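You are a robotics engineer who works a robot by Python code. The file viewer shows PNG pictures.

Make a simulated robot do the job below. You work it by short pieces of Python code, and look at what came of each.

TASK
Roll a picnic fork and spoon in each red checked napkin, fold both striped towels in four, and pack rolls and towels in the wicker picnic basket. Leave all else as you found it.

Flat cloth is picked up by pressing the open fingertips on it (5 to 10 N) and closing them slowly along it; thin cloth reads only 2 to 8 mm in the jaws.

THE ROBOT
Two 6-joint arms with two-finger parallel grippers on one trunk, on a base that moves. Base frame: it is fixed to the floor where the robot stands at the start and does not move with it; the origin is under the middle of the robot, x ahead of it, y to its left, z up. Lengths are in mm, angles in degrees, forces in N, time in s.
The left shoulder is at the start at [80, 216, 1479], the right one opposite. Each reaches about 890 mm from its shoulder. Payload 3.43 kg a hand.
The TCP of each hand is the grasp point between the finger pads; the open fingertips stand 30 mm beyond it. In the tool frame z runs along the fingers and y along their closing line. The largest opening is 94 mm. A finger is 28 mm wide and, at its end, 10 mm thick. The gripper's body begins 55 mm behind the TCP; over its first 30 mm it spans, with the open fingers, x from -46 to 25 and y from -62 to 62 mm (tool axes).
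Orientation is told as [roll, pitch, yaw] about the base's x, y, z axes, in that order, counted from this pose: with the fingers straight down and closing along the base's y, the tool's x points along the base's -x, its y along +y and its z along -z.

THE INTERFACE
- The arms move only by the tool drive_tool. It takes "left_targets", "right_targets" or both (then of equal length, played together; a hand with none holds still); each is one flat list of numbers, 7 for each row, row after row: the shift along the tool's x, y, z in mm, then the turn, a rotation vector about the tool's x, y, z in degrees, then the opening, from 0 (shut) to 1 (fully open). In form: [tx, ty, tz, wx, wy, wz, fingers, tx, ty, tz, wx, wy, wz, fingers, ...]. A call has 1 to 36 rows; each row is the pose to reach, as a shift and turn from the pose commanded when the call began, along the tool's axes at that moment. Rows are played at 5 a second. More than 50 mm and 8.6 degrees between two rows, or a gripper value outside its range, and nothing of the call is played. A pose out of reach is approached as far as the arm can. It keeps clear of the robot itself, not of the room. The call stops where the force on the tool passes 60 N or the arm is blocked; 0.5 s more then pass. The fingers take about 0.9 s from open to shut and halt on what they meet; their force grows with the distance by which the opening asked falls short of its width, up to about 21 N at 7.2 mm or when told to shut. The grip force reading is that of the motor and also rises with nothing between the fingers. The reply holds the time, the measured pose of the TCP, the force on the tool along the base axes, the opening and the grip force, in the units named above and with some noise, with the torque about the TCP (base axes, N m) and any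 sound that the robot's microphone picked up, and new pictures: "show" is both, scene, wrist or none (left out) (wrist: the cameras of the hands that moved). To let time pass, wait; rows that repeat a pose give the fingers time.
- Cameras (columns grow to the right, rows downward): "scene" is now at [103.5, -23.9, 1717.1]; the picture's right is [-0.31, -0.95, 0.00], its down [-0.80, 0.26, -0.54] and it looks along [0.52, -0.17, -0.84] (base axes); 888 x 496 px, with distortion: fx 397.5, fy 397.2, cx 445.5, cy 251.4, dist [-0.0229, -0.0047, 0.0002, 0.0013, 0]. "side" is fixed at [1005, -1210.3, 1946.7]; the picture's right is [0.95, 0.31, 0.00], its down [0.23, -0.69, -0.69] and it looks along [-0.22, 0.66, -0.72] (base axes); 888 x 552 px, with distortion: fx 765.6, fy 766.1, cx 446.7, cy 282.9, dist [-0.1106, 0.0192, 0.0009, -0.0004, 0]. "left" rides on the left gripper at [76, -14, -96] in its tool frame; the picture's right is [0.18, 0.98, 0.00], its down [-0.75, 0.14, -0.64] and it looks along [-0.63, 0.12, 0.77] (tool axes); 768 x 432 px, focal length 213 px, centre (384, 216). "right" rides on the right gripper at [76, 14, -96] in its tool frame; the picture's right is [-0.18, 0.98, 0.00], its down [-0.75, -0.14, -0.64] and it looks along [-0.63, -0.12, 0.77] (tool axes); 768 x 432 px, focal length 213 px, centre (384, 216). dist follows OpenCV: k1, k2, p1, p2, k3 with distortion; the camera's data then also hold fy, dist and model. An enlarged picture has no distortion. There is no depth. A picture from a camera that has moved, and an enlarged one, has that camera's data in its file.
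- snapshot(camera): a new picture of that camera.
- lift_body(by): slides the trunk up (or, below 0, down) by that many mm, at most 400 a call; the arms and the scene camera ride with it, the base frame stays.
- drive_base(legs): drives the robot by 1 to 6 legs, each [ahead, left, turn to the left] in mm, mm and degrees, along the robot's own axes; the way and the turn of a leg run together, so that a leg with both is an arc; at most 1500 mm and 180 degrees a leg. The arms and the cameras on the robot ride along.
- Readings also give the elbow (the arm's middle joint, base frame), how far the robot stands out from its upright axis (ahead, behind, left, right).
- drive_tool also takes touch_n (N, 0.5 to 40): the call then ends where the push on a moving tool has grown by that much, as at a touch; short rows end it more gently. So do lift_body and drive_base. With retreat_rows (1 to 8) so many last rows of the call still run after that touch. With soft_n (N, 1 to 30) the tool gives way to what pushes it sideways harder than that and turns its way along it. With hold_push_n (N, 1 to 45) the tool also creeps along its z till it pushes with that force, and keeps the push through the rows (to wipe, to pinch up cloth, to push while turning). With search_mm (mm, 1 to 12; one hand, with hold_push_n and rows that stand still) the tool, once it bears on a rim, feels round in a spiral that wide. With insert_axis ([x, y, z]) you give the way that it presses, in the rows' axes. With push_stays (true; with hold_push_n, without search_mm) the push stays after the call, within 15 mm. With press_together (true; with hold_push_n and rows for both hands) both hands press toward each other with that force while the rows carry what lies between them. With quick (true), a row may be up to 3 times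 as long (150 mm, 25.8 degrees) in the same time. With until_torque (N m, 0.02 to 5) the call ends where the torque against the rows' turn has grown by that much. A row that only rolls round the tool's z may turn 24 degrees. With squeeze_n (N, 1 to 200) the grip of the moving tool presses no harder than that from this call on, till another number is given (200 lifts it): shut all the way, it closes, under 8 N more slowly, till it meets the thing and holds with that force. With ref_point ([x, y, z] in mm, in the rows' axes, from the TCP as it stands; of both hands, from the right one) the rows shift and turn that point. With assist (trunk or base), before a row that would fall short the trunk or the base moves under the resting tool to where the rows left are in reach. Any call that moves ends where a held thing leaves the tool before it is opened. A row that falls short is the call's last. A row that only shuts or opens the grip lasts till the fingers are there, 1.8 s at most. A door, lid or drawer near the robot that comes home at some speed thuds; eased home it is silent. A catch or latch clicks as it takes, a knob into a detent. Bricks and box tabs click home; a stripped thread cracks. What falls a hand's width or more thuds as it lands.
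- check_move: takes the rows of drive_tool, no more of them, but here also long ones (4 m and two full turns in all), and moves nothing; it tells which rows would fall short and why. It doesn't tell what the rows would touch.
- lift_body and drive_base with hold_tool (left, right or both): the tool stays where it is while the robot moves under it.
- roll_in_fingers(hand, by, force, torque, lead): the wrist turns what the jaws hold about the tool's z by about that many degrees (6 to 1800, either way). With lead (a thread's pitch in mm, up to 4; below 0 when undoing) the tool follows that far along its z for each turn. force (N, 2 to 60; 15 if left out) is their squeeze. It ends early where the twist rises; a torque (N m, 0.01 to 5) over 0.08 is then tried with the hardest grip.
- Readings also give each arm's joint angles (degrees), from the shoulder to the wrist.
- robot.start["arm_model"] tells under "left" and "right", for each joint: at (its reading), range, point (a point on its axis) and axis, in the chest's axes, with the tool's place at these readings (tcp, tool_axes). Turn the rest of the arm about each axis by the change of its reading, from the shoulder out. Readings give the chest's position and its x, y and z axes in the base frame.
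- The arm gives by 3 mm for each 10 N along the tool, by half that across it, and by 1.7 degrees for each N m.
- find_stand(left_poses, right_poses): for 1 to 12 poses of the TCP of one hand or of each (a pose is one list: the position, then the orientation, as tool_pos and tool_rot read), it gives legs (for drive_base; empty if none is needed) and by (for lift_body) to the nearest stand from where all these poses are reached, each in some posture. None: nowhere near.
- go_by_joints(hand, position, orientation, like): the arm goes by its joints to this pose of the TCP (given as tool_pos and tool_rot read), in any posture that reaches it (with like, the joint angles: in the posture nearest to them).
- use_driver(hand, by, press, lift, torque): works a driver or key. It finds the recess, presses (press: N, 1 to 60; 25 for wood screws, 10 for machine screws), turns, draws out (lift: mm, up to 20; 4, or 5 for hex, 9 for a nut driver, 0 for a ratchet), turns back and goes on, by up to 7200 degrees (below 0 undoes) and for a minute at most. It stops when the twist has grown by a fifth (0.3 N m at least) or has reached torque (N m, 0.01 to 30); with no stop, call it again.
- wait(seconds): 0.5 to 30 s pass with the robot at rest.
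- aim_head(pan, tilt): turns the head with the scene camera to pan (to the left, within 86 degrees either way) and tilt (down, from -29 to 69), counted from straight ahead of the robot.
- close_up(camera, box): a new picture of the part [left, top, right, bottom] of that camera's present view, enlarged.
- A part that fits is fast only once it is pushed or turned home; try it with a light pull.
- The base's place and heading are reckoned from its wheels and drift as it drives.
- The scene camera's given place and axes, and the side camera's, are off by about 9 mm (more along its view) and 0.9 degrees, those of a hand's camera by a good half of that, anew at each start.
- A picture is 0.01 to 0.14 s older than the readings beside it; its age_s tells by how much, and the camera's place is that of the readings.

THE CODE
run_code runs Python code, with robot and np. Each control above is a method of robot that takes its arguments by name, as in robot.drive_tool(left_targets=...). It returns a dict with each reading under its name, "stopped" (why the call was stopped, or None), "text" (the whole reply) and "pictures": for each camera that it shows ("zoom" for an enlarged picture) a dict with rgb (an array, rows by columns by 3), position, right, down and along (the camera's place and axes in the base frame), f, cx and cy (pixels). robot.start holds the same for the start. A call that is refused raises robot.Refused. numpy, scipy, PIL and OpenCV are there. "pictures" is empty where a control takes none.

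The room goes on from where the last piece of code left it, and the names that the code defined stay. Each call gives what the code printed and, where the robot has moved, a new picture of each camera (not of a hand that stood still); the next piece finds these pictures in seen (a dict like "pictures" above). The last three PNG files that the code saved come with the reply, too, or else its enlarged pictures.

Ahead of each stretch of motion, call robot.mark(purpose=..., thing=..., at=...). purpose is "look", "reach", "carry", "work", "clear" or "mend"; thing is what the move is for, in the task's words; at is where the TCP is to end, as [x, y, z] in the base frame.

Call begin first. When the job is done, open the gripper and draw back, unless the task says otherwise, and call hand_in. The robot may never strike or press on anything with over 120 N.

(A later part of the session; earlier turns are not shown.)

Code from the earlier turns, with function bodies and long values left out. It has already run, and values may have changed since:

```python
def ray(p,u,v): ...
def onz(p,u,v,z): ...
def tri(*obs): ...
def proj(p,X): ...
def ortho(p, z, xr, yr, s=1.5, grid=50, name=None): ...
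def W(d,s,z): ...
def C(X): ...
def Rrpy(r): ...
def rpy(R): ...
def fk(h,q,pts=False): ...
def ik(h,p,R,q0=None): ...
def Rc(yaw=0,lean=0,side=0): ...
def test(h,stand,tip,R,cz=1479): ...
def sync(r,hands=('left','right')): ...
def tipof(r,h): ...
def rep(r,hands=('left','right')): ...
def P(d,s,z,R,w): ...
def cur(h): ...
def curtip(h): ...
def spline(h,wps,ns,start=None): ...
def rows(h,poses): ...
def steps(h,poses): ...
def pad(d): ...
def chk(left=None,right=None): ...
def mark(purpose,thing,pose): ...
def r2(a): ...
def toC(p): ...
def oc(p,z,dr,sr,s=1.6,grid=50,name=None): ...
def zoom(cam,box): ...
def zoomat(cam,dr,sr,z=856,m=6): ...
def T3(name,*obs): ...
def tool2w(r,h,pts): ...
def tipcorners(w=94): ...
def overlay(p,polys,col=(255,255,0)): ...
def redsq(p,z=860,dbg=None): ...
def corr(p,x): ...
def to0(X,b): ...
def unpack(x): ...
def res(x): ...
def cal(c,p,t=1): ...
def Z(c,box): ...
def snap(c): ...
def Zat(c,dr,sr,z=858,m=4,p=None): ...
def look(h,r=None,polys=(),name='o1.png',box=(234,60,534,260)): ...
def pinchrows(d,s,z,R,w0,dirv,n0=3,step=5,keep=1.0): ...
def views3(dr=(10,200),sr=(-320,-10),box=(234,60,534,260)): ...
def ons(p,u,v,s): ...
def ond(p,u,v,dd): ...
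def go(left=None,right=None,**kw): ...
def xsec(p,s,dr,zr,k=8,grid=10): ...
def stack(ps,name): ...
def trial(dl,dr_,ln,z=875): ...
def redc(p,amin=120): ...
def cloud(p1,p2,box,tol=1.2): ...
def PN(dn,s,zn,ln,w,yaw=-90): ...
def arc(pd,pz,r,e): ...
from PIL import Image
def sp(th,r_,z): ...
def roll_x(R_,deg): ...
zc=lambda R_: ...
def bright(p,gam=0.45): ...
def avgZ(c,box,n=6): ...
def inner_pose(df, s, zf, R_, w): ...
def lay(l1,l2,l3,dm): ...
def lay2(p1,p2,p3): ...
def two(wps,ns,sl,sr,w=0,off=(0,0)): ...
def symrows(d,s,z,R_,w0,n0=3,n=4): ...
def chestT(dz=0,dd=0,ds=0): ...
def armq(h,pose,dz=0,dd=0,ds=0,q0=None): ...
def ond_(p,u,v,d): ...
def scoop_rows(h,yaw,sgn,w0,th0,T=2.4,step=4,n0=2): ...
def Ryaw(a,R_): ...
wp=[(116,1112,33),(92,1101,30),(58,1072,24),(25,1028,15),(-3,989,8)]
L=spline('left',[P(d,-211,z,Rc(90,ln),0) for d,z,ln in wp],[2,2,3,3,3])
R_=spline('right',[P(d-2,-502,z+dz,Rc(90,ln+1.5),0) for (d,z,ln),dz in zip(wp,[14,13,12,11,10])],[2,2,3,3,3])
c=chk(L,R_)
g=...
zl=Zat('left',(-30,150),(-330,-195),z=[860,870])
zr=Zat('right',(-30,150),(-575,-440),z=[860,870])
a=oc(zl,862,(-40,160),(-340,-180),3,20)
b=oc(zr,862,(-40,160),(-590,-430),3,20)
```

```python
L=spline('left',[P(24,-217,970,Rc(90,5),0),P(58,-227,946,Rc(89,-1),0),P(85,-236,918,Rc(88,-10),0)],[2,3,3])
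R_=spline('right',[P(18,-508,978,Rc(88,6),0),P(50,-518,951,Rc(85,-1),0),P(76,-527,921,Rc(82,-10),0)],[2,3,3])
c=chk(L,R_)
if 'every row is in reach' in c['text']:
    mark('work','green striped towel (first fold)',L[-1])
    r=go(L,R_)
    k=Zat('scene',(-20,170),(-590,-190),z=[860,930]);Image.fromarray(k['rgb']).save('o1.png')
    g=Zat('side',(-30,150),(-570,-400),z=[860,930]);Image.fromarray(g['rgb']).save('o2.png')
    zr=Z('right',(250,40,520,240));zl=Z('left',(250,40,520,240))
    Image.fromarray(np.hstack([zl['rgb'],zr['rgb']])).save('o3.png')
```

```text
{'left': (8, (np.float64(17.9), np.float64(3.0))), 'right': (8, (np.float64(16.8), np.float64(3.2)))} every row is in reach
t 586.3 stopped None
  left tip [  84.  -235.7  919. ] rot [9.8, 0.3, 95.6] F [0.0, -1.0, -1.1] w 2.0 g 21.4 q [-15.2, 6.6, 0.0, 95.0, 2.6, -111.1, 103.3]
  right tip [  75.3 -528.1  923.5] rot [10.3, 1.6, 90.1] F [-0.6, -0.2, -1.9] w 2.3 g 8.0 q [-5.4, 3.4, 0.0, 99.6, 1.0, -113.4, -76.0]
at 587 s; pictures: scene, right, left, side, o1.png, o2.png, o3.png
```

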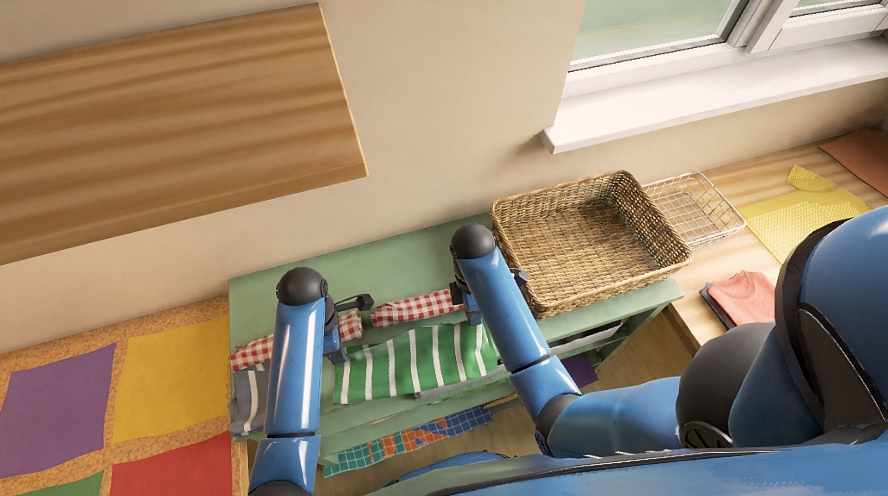

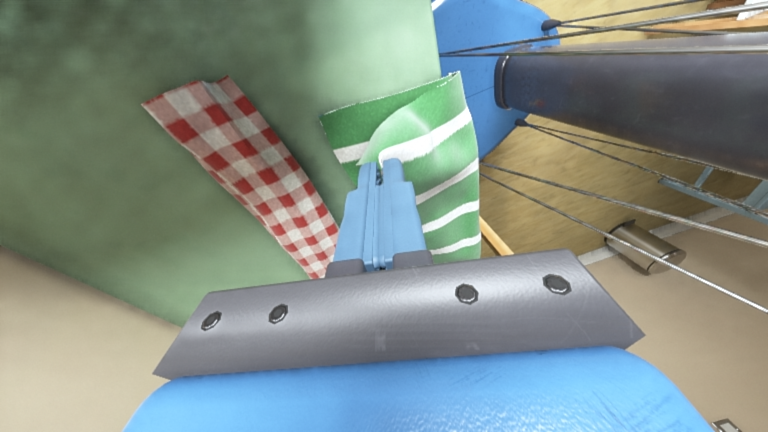

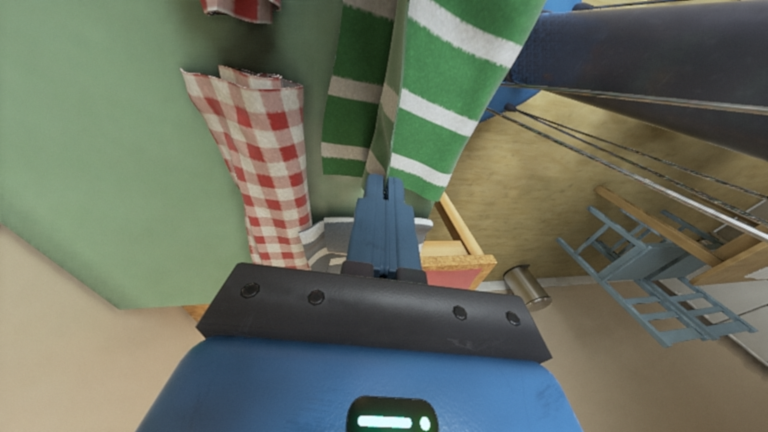

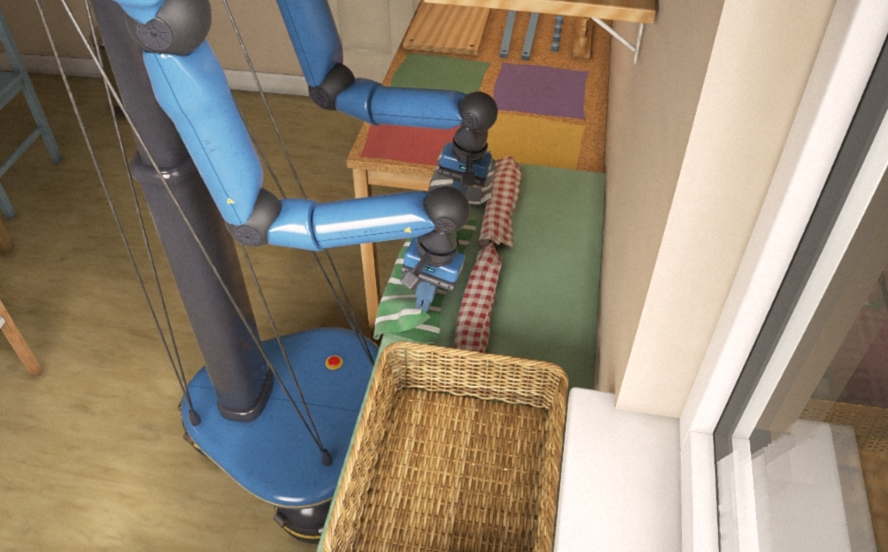

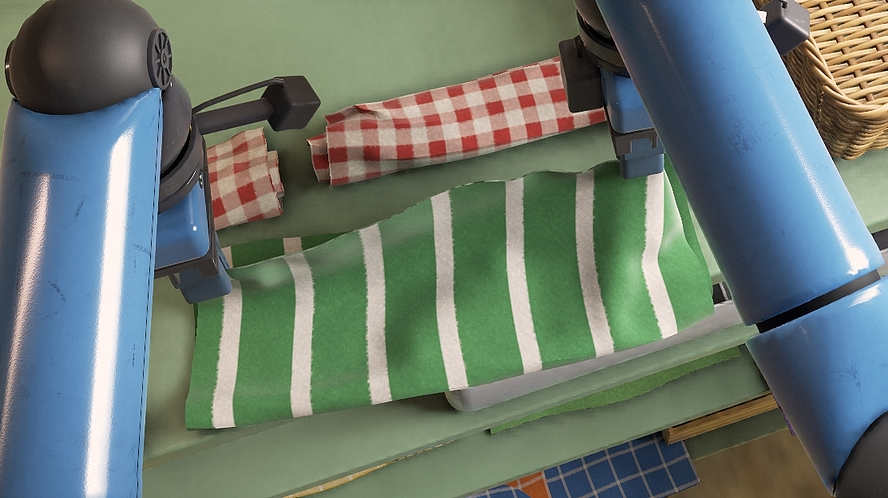

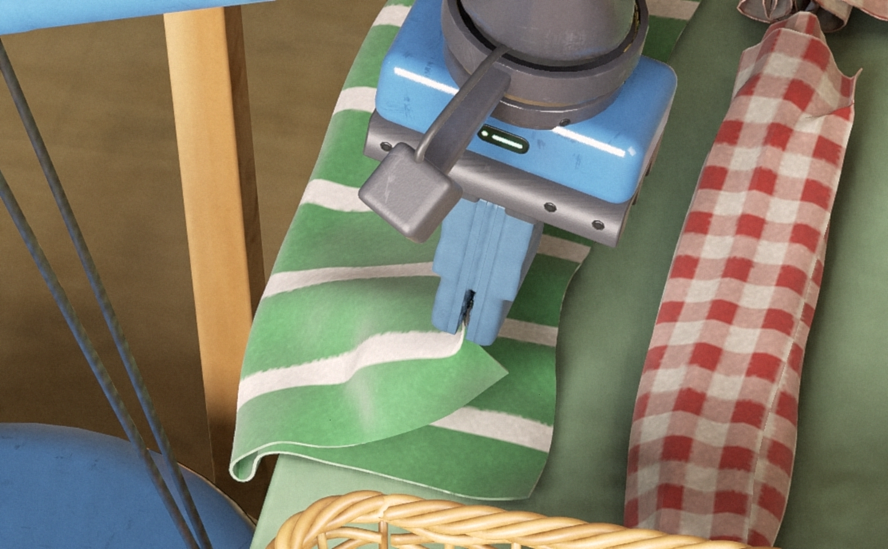

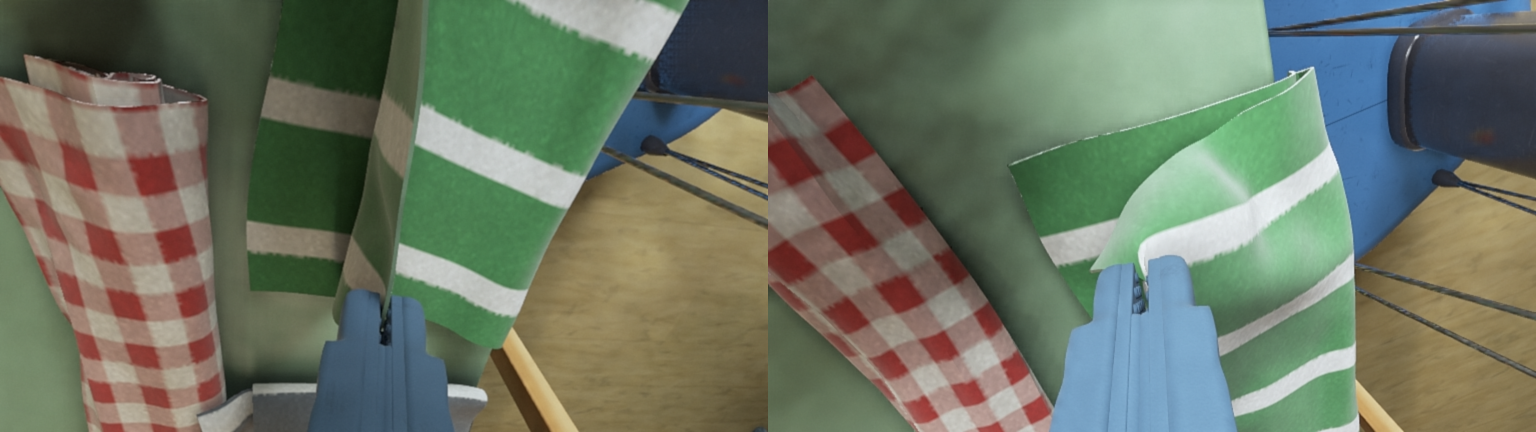

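```python
L=spline('left',[P(104,-231,890,Rc(87,-20),0),P(112,-228,874,Rc(86,-27),0)],[3,3])
R_=spline('right',[P(95,-522,891,Rc(83,-18),0),P(101,-518,875,Rc(85,-23),0)],[3,3])
print([int(armq('right',p)[0][5]) for p in R_],[int(armq('left',p)[0][5]) for p in L])
c=chk(L,R_)
if 'every row is in reach' in c['text']:
    mark('work','green striped towel (first fold)',L[-1])
    r=go(L,R_)
    k=Zat('scene',(-20,170),(-590,-190),z=[860,930]);Image.fromarray(k['rgb']).save('o1.png')
    g=Zat('side',(-30,150),(-570,-400),z=[860,930]);Image.fromarray(g['rgb']).save('o2.png')
    zr=Z('right',(250,40,520,240));zl=Z('left',(250,40,520,240))
    Image.fromarray(np.hstack([zl['rgb'],zr['rgb']])).save('o3.png')
```

```text
[-112, -111, -111, -111, -110, -110] [-110, -110, -110, -110, -109, -109]
{'left': (6, (np.float64(14.7), np.float64(3.3))), 'right': (6, (np.float64(15.3), np.float64(2.7)))} every row is in reach
t 589.0 stopped None
  left tip [ 111.2 -228.   874.6] rot [26.8, 1.9, 94.0] F [1.0, 0.4, -1.8] w 2.0 g 21.1 q [-11.5, 23.0, 0.0, 60.0, 5.3, -109.4, 97.4]
  right tip [ 100.7 -519.5  876.8] rot [23.0, 2.3, 93.1] F [-0.6, 0.8, -1.2] w 2.5 g 8.2 q [-5.6, 16.1, 0.0, 72.0, 2.2, -111.1, -78.4]
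at 589 s; pictures: scene, right, left, side, o1.png, o2.png, o3.png
```

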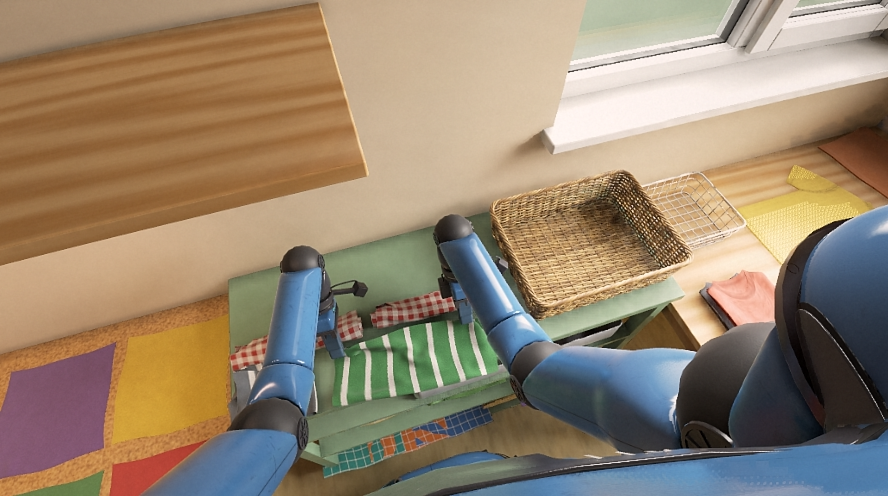

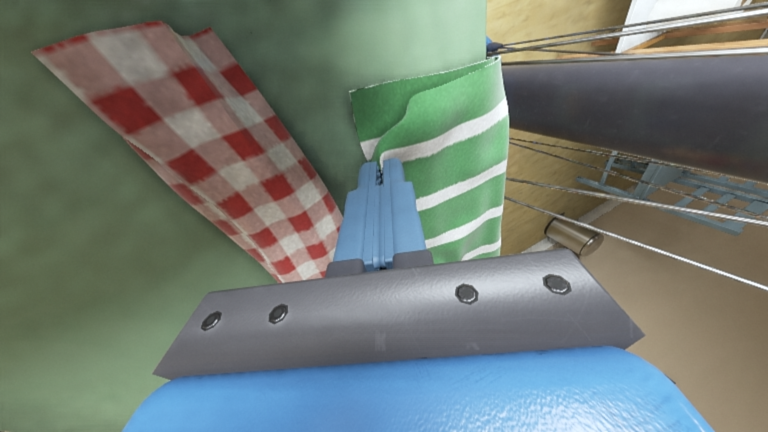

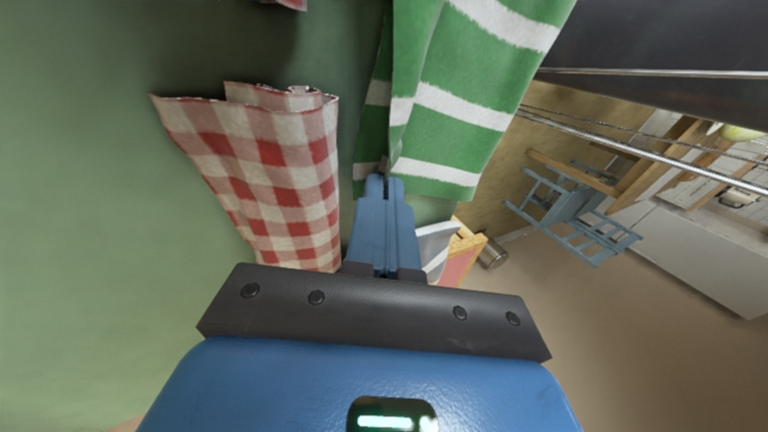

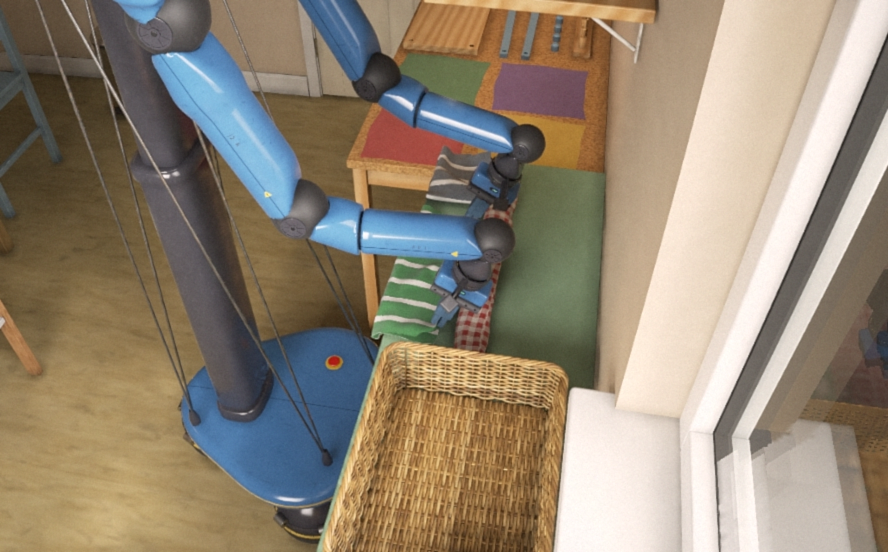

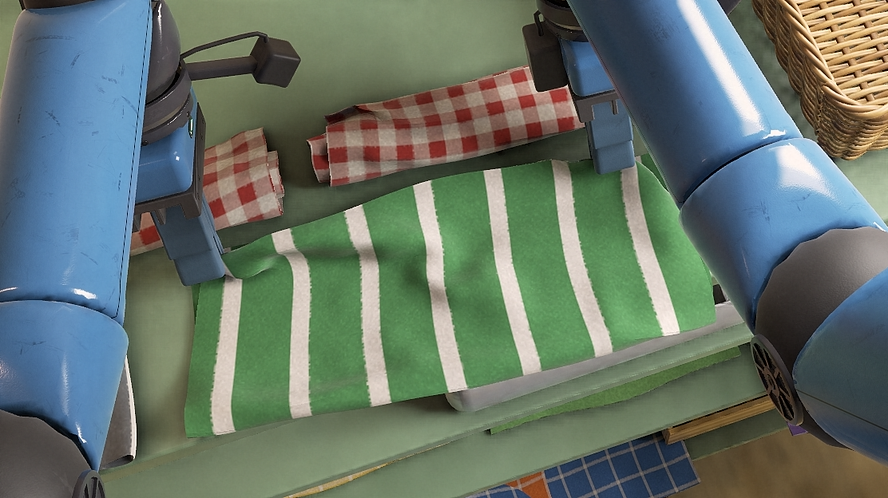

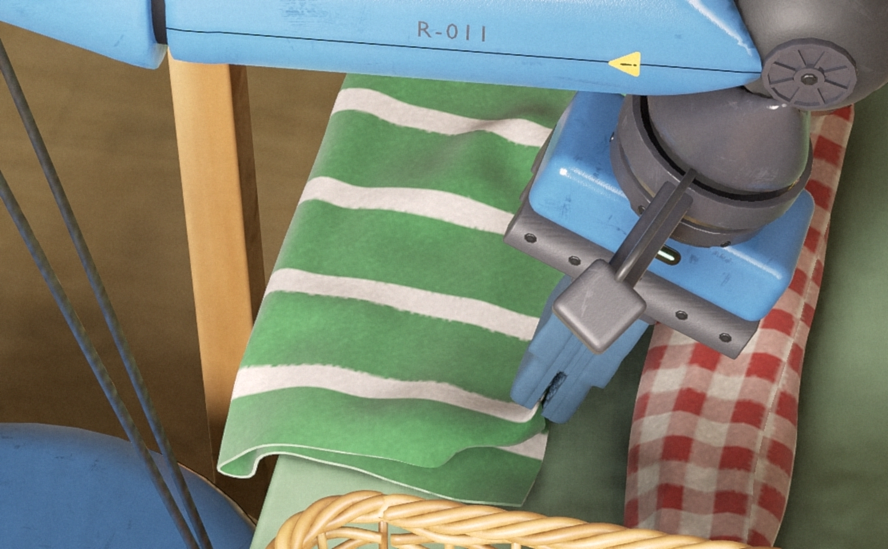

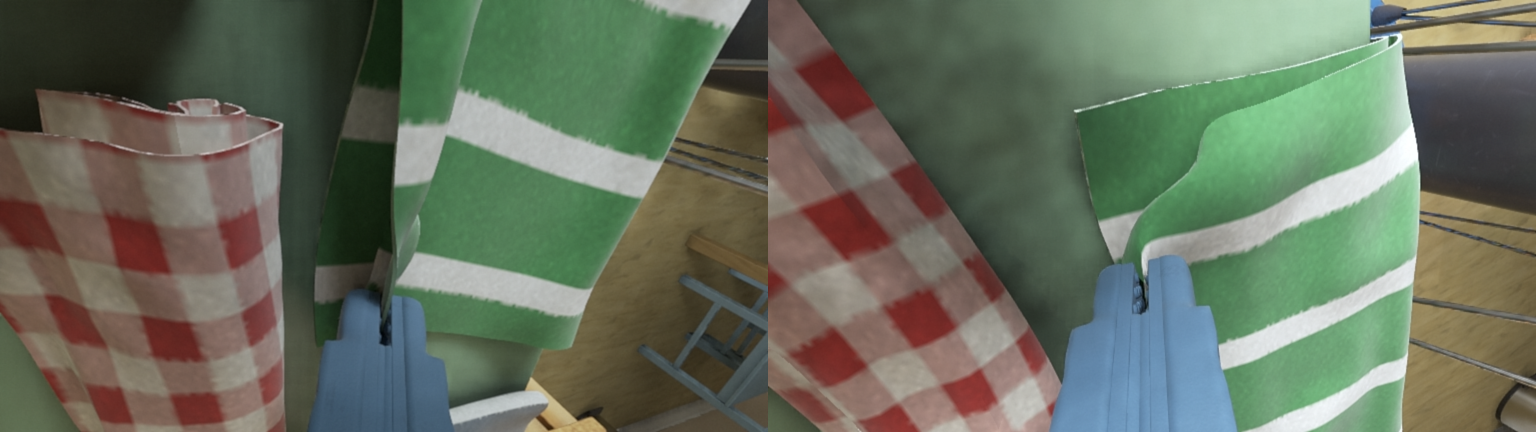

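```python
g=Zat('side',(40,125),(-560,-500),z=[860,885]);Image.fromarray(g['rgb']).save('o1.png')
zr=avgZ('right',(335,80,445,180),3);Image.fromarray(bright(zr,0.7)).save('o2.png')
k=Zat('scene',(50,130),(-570,-490),z=[860,885]);Image.fromarray(k['rgb']).save('o3.png')
```

```text
at 589 s; pictures: o1.png, o2.png, o3.png
```

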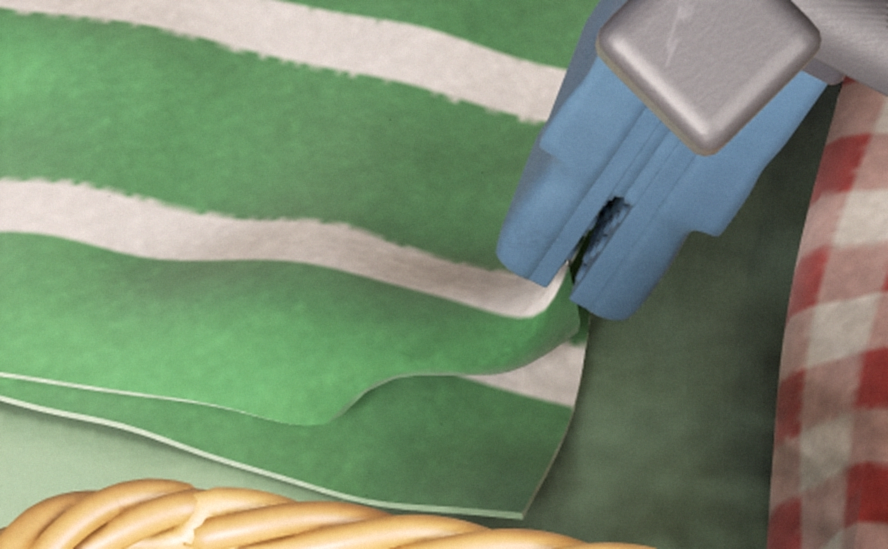

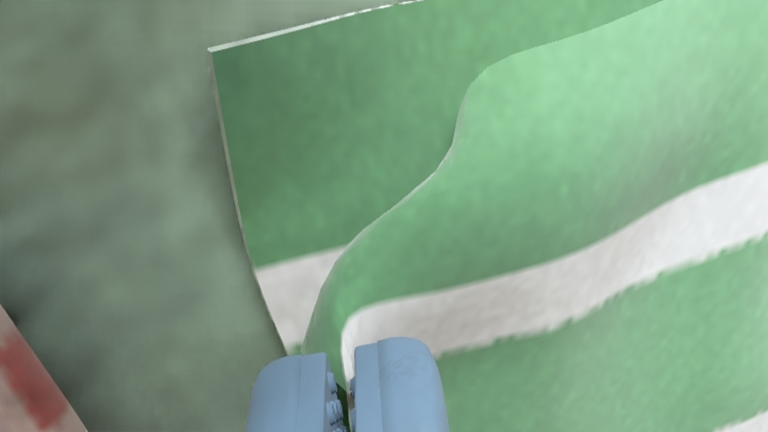

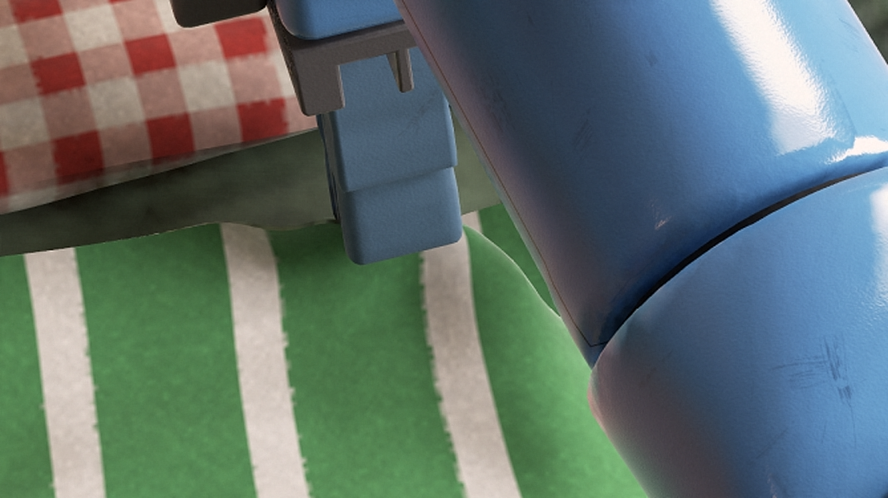

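```python
R_=spline('right',[P(92,-516,900,Rc(85,-8,7),0),P(88,-514,911,Rc(85,12,16),0)],[3,3])
c=chk(None,R_)
if 'every row is in reach' in c['text']:
    mark('mend','green striped towel (free the tucked corner)',R_[-1])
    r=go(None,R_)
    g=Zat('side',(30,135),(-565,-495),z=[860,915]);Image.fromarray(g['rgb']).save('o1.png')
    zr=avgZ('right',(300,60,470,200),2);Image.fromarray(zr['rgb']).save('o2.png')
    k=Zat('scene',(30,140),(-570,-470),z=[860,915]);Image.fromarray(k['rgb']).save('o3.png')
```

```text
{'right': (6, (np.float64(12.7), np.float64(7.3)))} every row is in reach
t 590.7 stopped None
  right tip [  87.6 -515.8  913. ] rot [-13.4, 14.7, 89.4] F [-0.1, 0.3, 0.0] w 2.5 g 8.1 q [-20.7, -5.6, 0.0, 105.8, -19.3, -95.0, -64.8]
at 591 s; pictures: scene, right, side, o1.png, o2.png, o3.png
```

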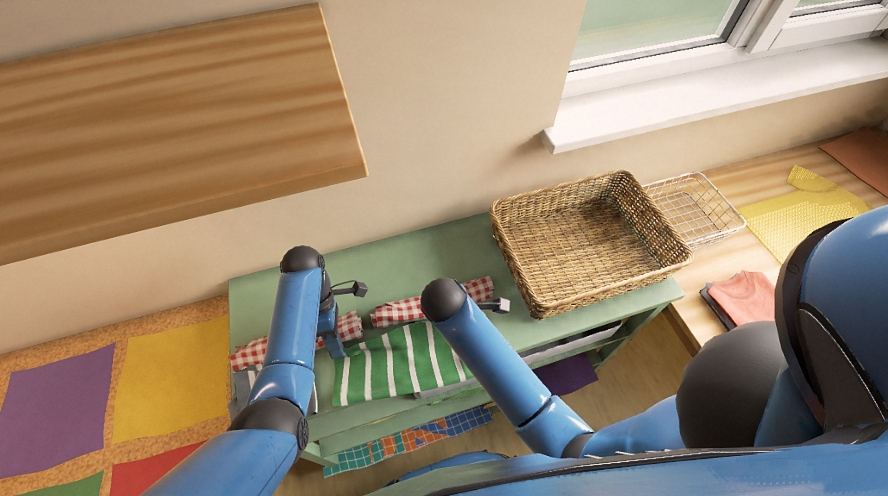

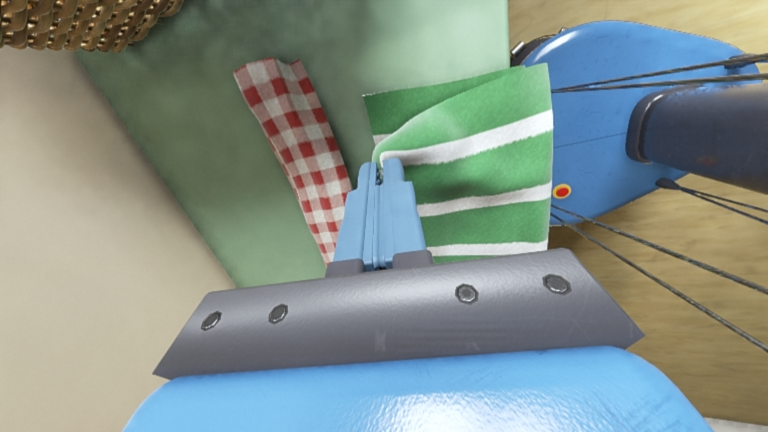

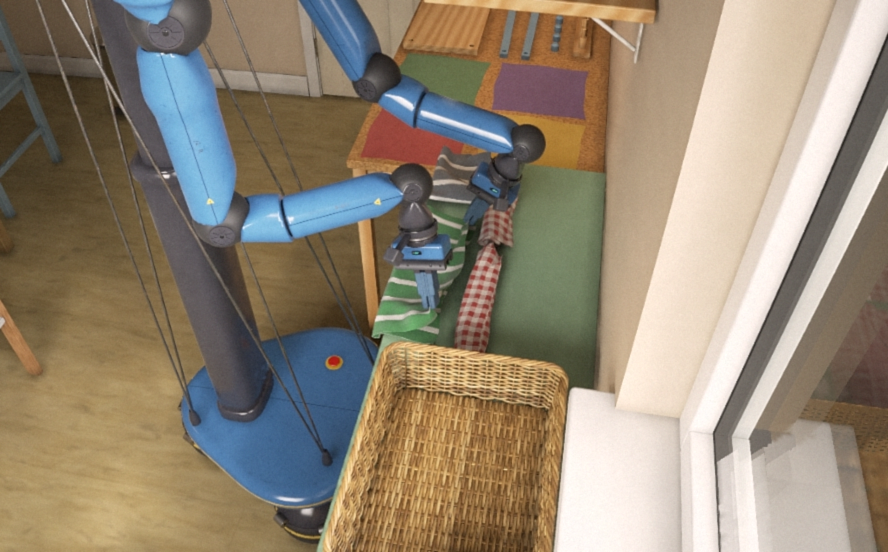

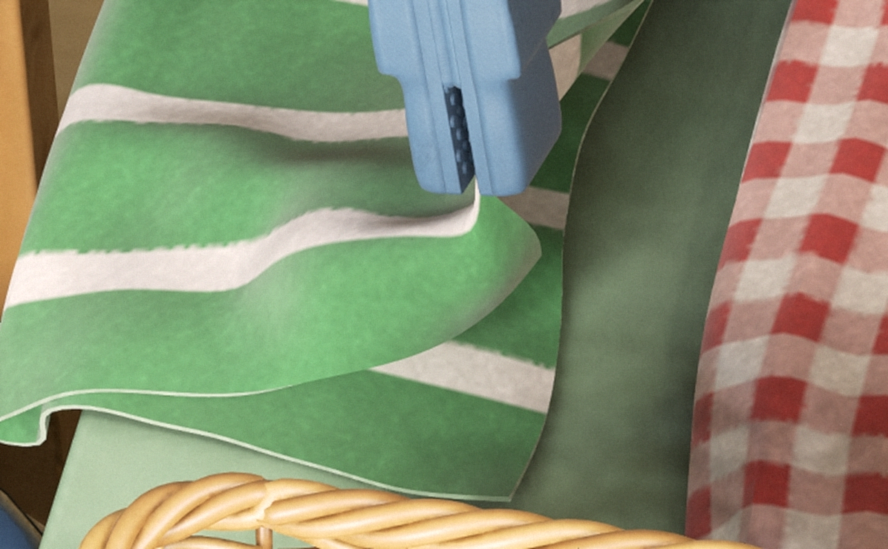

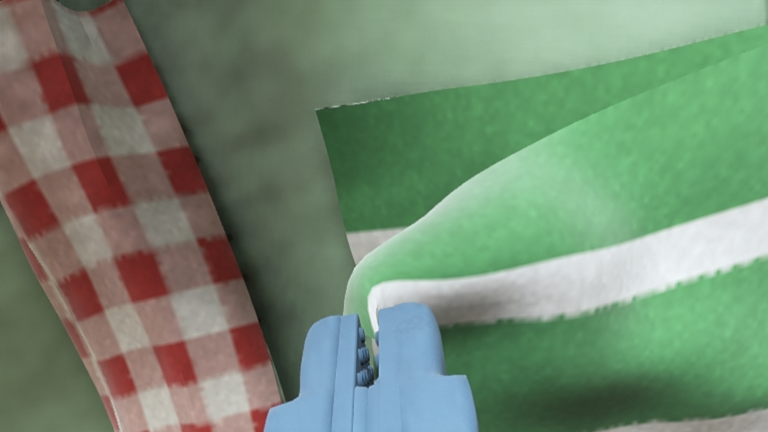

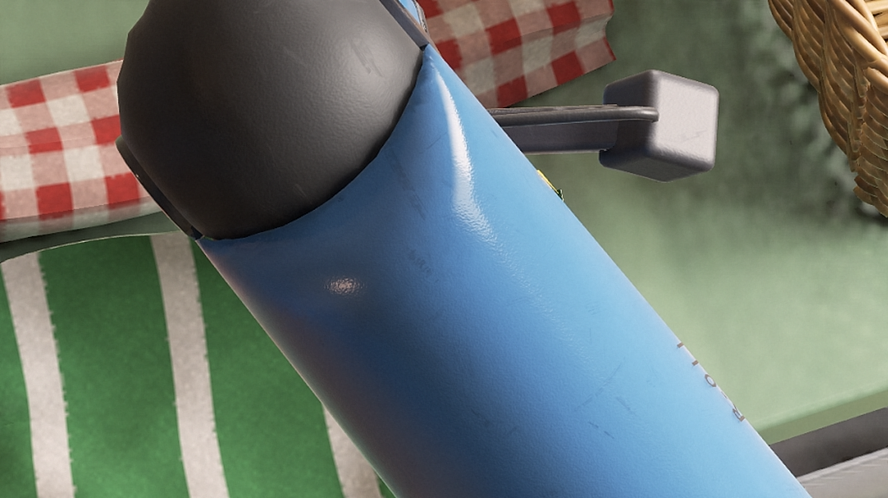

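```python
S0=T3('stripe end',(g,478,195),(zr,372,330))
o,dv=ray(g,540,257);dv=dv/np.linalg.norm(dv)
for z in range(875,920,5):
    X=C(onz(g,540,257,z));print(z,X,round(np.linalg.norm(X-S0),1))
pl=snap('left');Image.fromarray(pl['rgb']).save('o1.png')
```

```text
stripe end [  87.7 -524.3  909.3] [1.2, 1.2]
875 [  97.2 -510.6  875. ] 38.2
880 [  98.1 -514.9  880. ] 32.5
885 [  98.9 -519.2  885. ] 27.3
890 [  99.8 -523.5  890. ] 22.8
895 [ 100.7 -527.8  895. ] 19.6
900 [ 101.5 -532.2  900. ] 18.4
905 [ 102.4 -536.5  905. ] 19.6
910 [ 103.3 -540.8  910. ] 22.7
915 [ 104.1 -545.1  915. ] 27.1
at 591 s; pictures: o1.png
```

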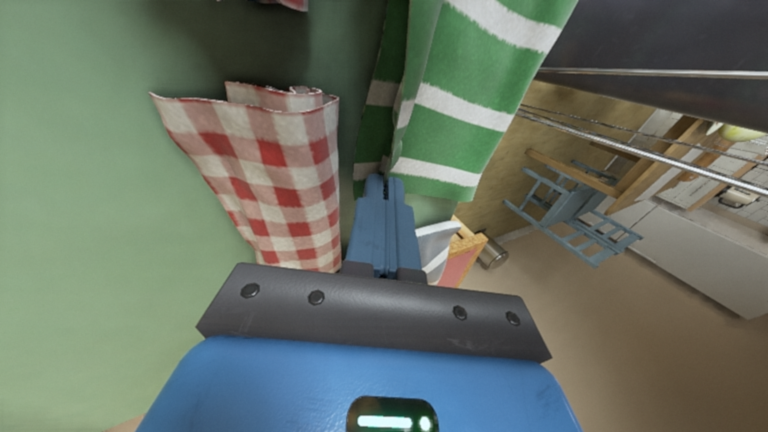

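```python
R_=spline('right',[P(101,-521,893,Rc(85,10,18),0),P(98,-503,884,Rc(85,6,20),0),P(95,-486,874,Rc(85,0,20),0)],[3,2,2])
c=chk(None,R_)
if 'every row is in reach' in c['text']:
    mark('mend','green striped towel (unroll the tucked corner)',R_[-1])
    r=go(None,R_)
    g=Zat('side',(30,135),(-565,-470),z=[860,900]);Image.fromarray(g['rgb']).save('o1.png')
    zr=avgZ('right',(300,60,470,200),2);Image.fromarray(zr['rgb']).save('o2.png')
```

```text
{'right': (7, (np.float64(12.5), np.float64(3.0)))} every row is in reach
t 593.2 stopped None
  right tip [  93.9 -487.7  876.1] rot [-1.6, 20.2, 92.7] F [1.3, 0.2, -2.5] w 2.5 g 8.6 q [-24.0, 4.7, 0.0, 87.6, -18.6, -100.6, -62.8]
at 593 s; pictures: scene, right, side, o1.png, o2.png
```

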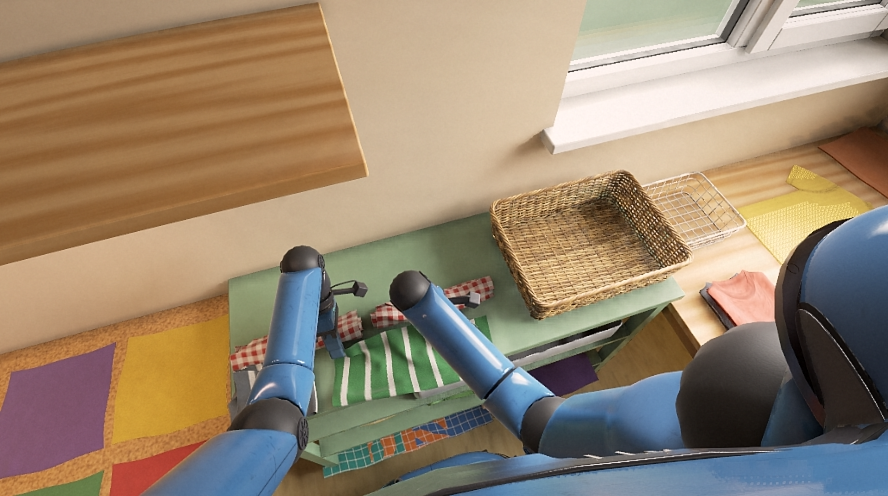

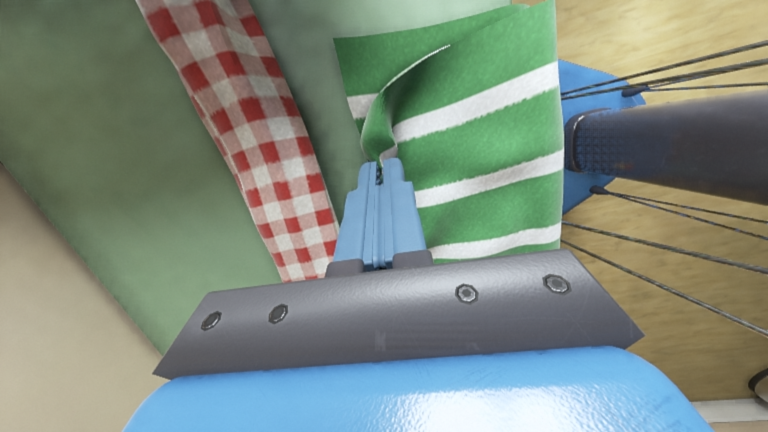

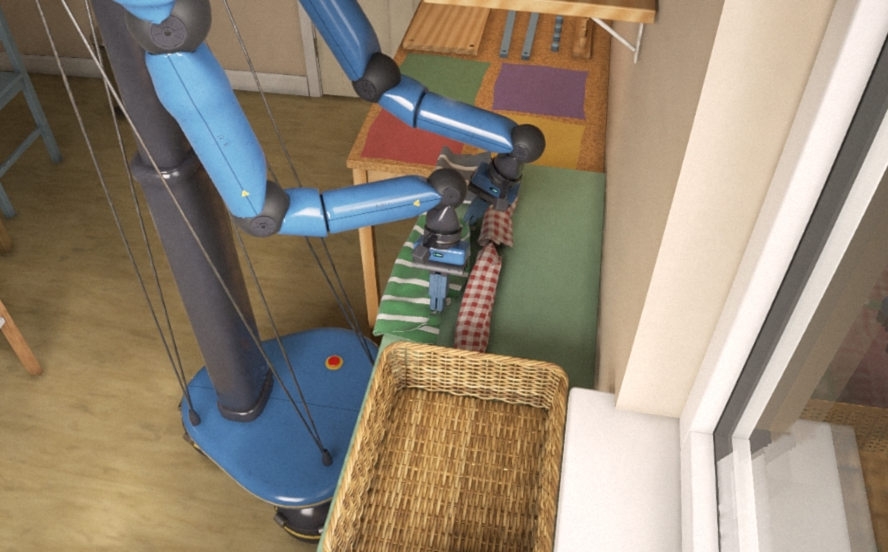

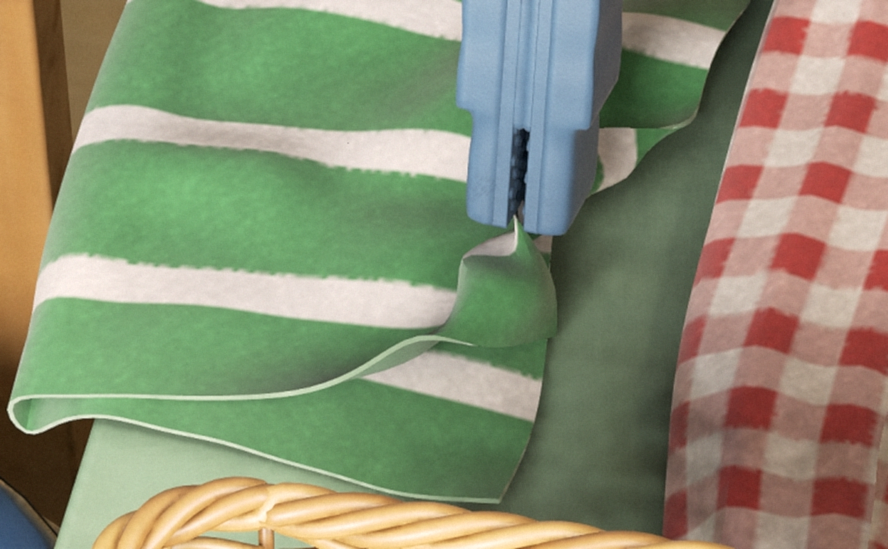

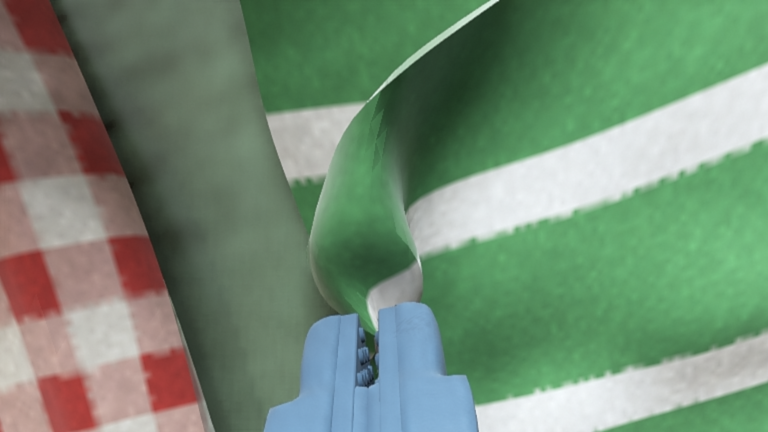

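```python
R_=spline('right',[P(97,-498,879,Rc(104,-3,14),0),P(101,-510,875,Rc(120,-8,8),0),P(102,-515,870,Rc(124,-10,5),0)],[3,3,2])
c=chk(None,R_)
if 'every row is in reach' in c['text']:
    mark('mend','green striped towel (untwist the corner)',R_[-1])
    r=go(None,R_)
    g=Zat('side',(30,135),(-565,-470),z=[860,900]);Image.fromarray(g['rgb']).save('o1.png')
    zr=avgZ('right',(300,60,470,200),2);Image.fromarray(zr['rgb']).save('o2.png')
    k=Zat('scene',(-20,170),(-590,-190),z=[860,900]);Image.fromarray(k['rgb']).save('o3.png')
```

```text
{'right': (8, (np.float64(6.0), np.float64(7.0)))} every row is in reach
t 595.5 stopped None
  right tip [ 100.8 -516.5  872.3] rot [11.5, -1.6, 132.3] F [0.6, -0.3, -0.6] w 2.0 g 7.8 q [-9.6, 7.9, 0.0, 84.7, -3.4, -103.8, -115.1]
at 595 s; pictures: scene, right, side, o1.png, o2.png, o3.png
```

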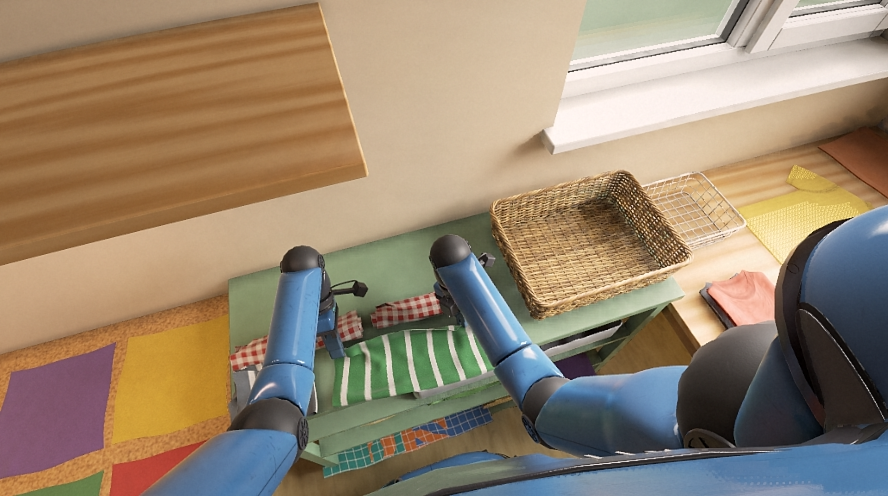

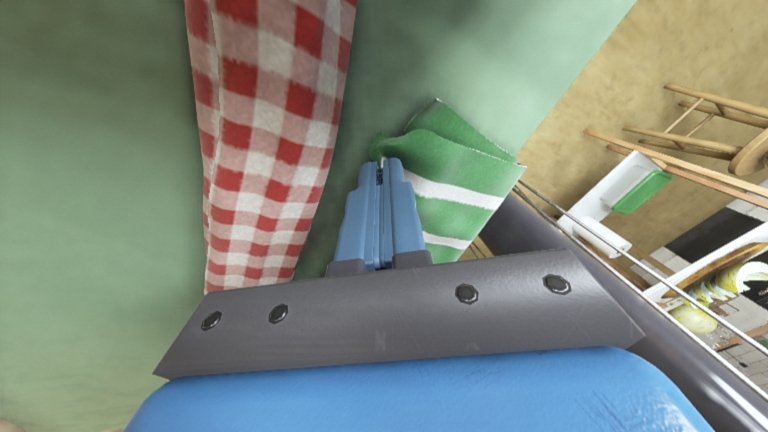

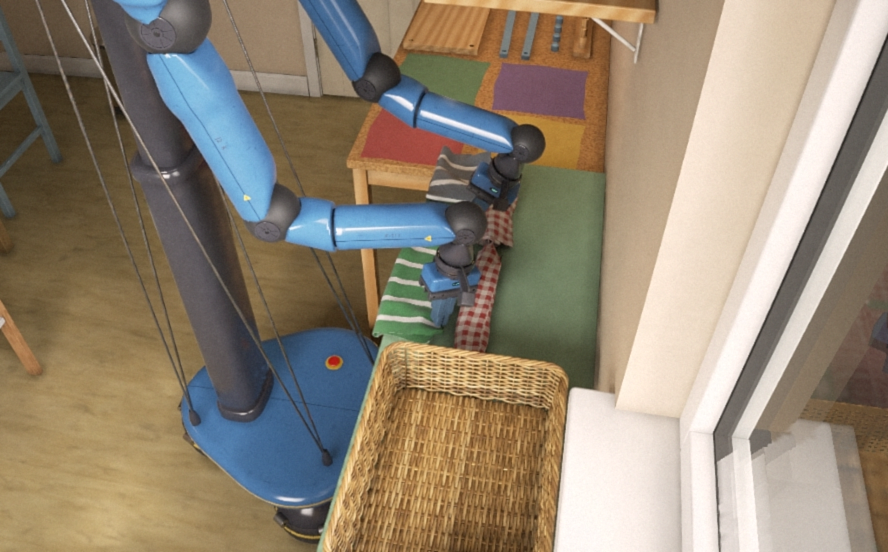

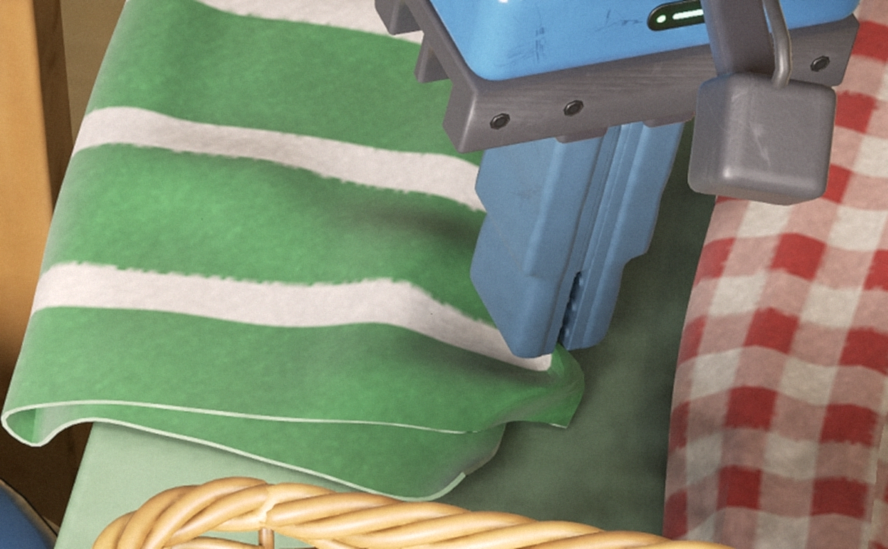

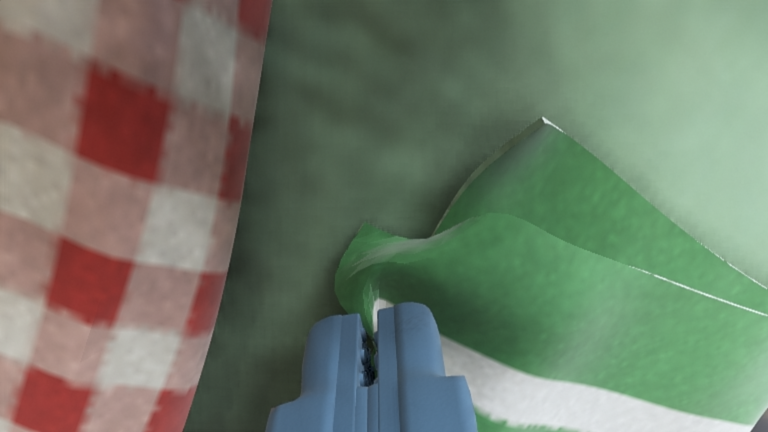

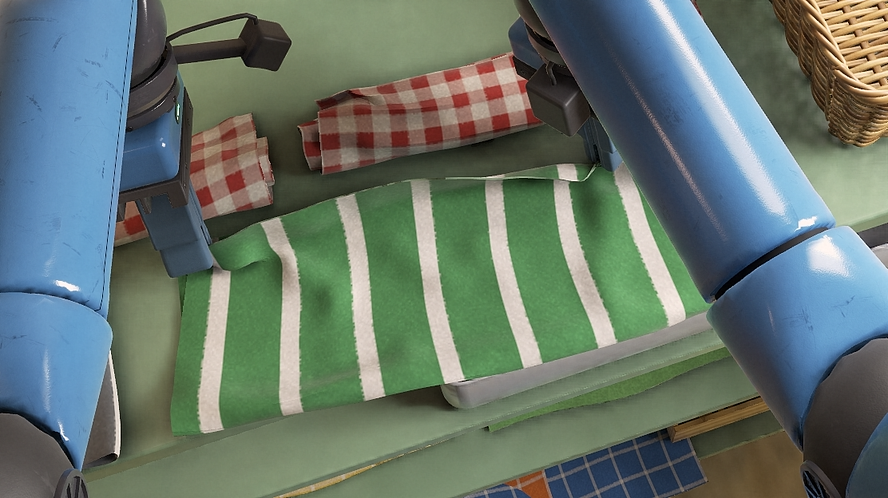

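```python
L=[P(112,-228,874,Rc(86,-27),13)]*2+spline('left',[P(117,-228,878,Rc(86,-27),13),P(126,-228,893,Rc(86,-25),13),P(124,-235,930,Rc(75,-16),18)],[2,2,3],start=P(112,-228,874,Rc(86,-27),13))
R_=[P(102,-515,870,Rc(124,-10,5),13)]*2+spline('right',[P(108,-516,873,Rc(122,-10,5),13),P(118,-518,888,Rc(118,-10,4),13),P(122,-525,930,Rc(105,-4,2),18)],[2,2,3],start=P(102,-515,870,Rc(124,-10,5),13))
c=chk(L,R_)
if 'every row is in reach' in c['text']:
    mark('clear','green striped towel (let go of the corners)',L[-1])
    r=go(L,R_)
    g=Zat('side',(-30,150),(-570,-400),z=[860,900]);Image.fromarray(g['rgb']).save('o1.png')
    zr=Z('right',(250,40,520,240));zl=Z('left',(250,40,520,240))
    Image.fromarray(np.hstack([zl['rgb'],zr['rgb']])).save('o2.png')
    k=Zat('scene',(-20,170),(-590,-190),z=[860,900]);Image.fromarray(k['rgb']).save('o3.png')
```

```text
{'left': (9, (np.float64(15.4), np.float64(4.7))), 'right': (9, (np.float64(17.2), np.float64(4.9)))} every row is in reach
t 598.4 stopped None
  left tip [ 123.5 -234.9  930.5] rot [15.4, 4.1, 83.5] F [0.2, -0.6, -1.4] w 17.9 g 0.2 q [-13.1, 16.6, 0.0, 82.7, 3.9, -114.7, 88.9]
  right tip [ 120.8 -525.7  931.8] rot [4.8, 0.8, 113.2] F [0.9, 1.1, -2.3] w 17.9 g 0.0 q [-6.5, 7.0, 0.0, 97.3, -1.5, -108.9, -98.8]
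at 598 s; pictures: scene, right, left, side, o1.png, o2.png, o3.png
```

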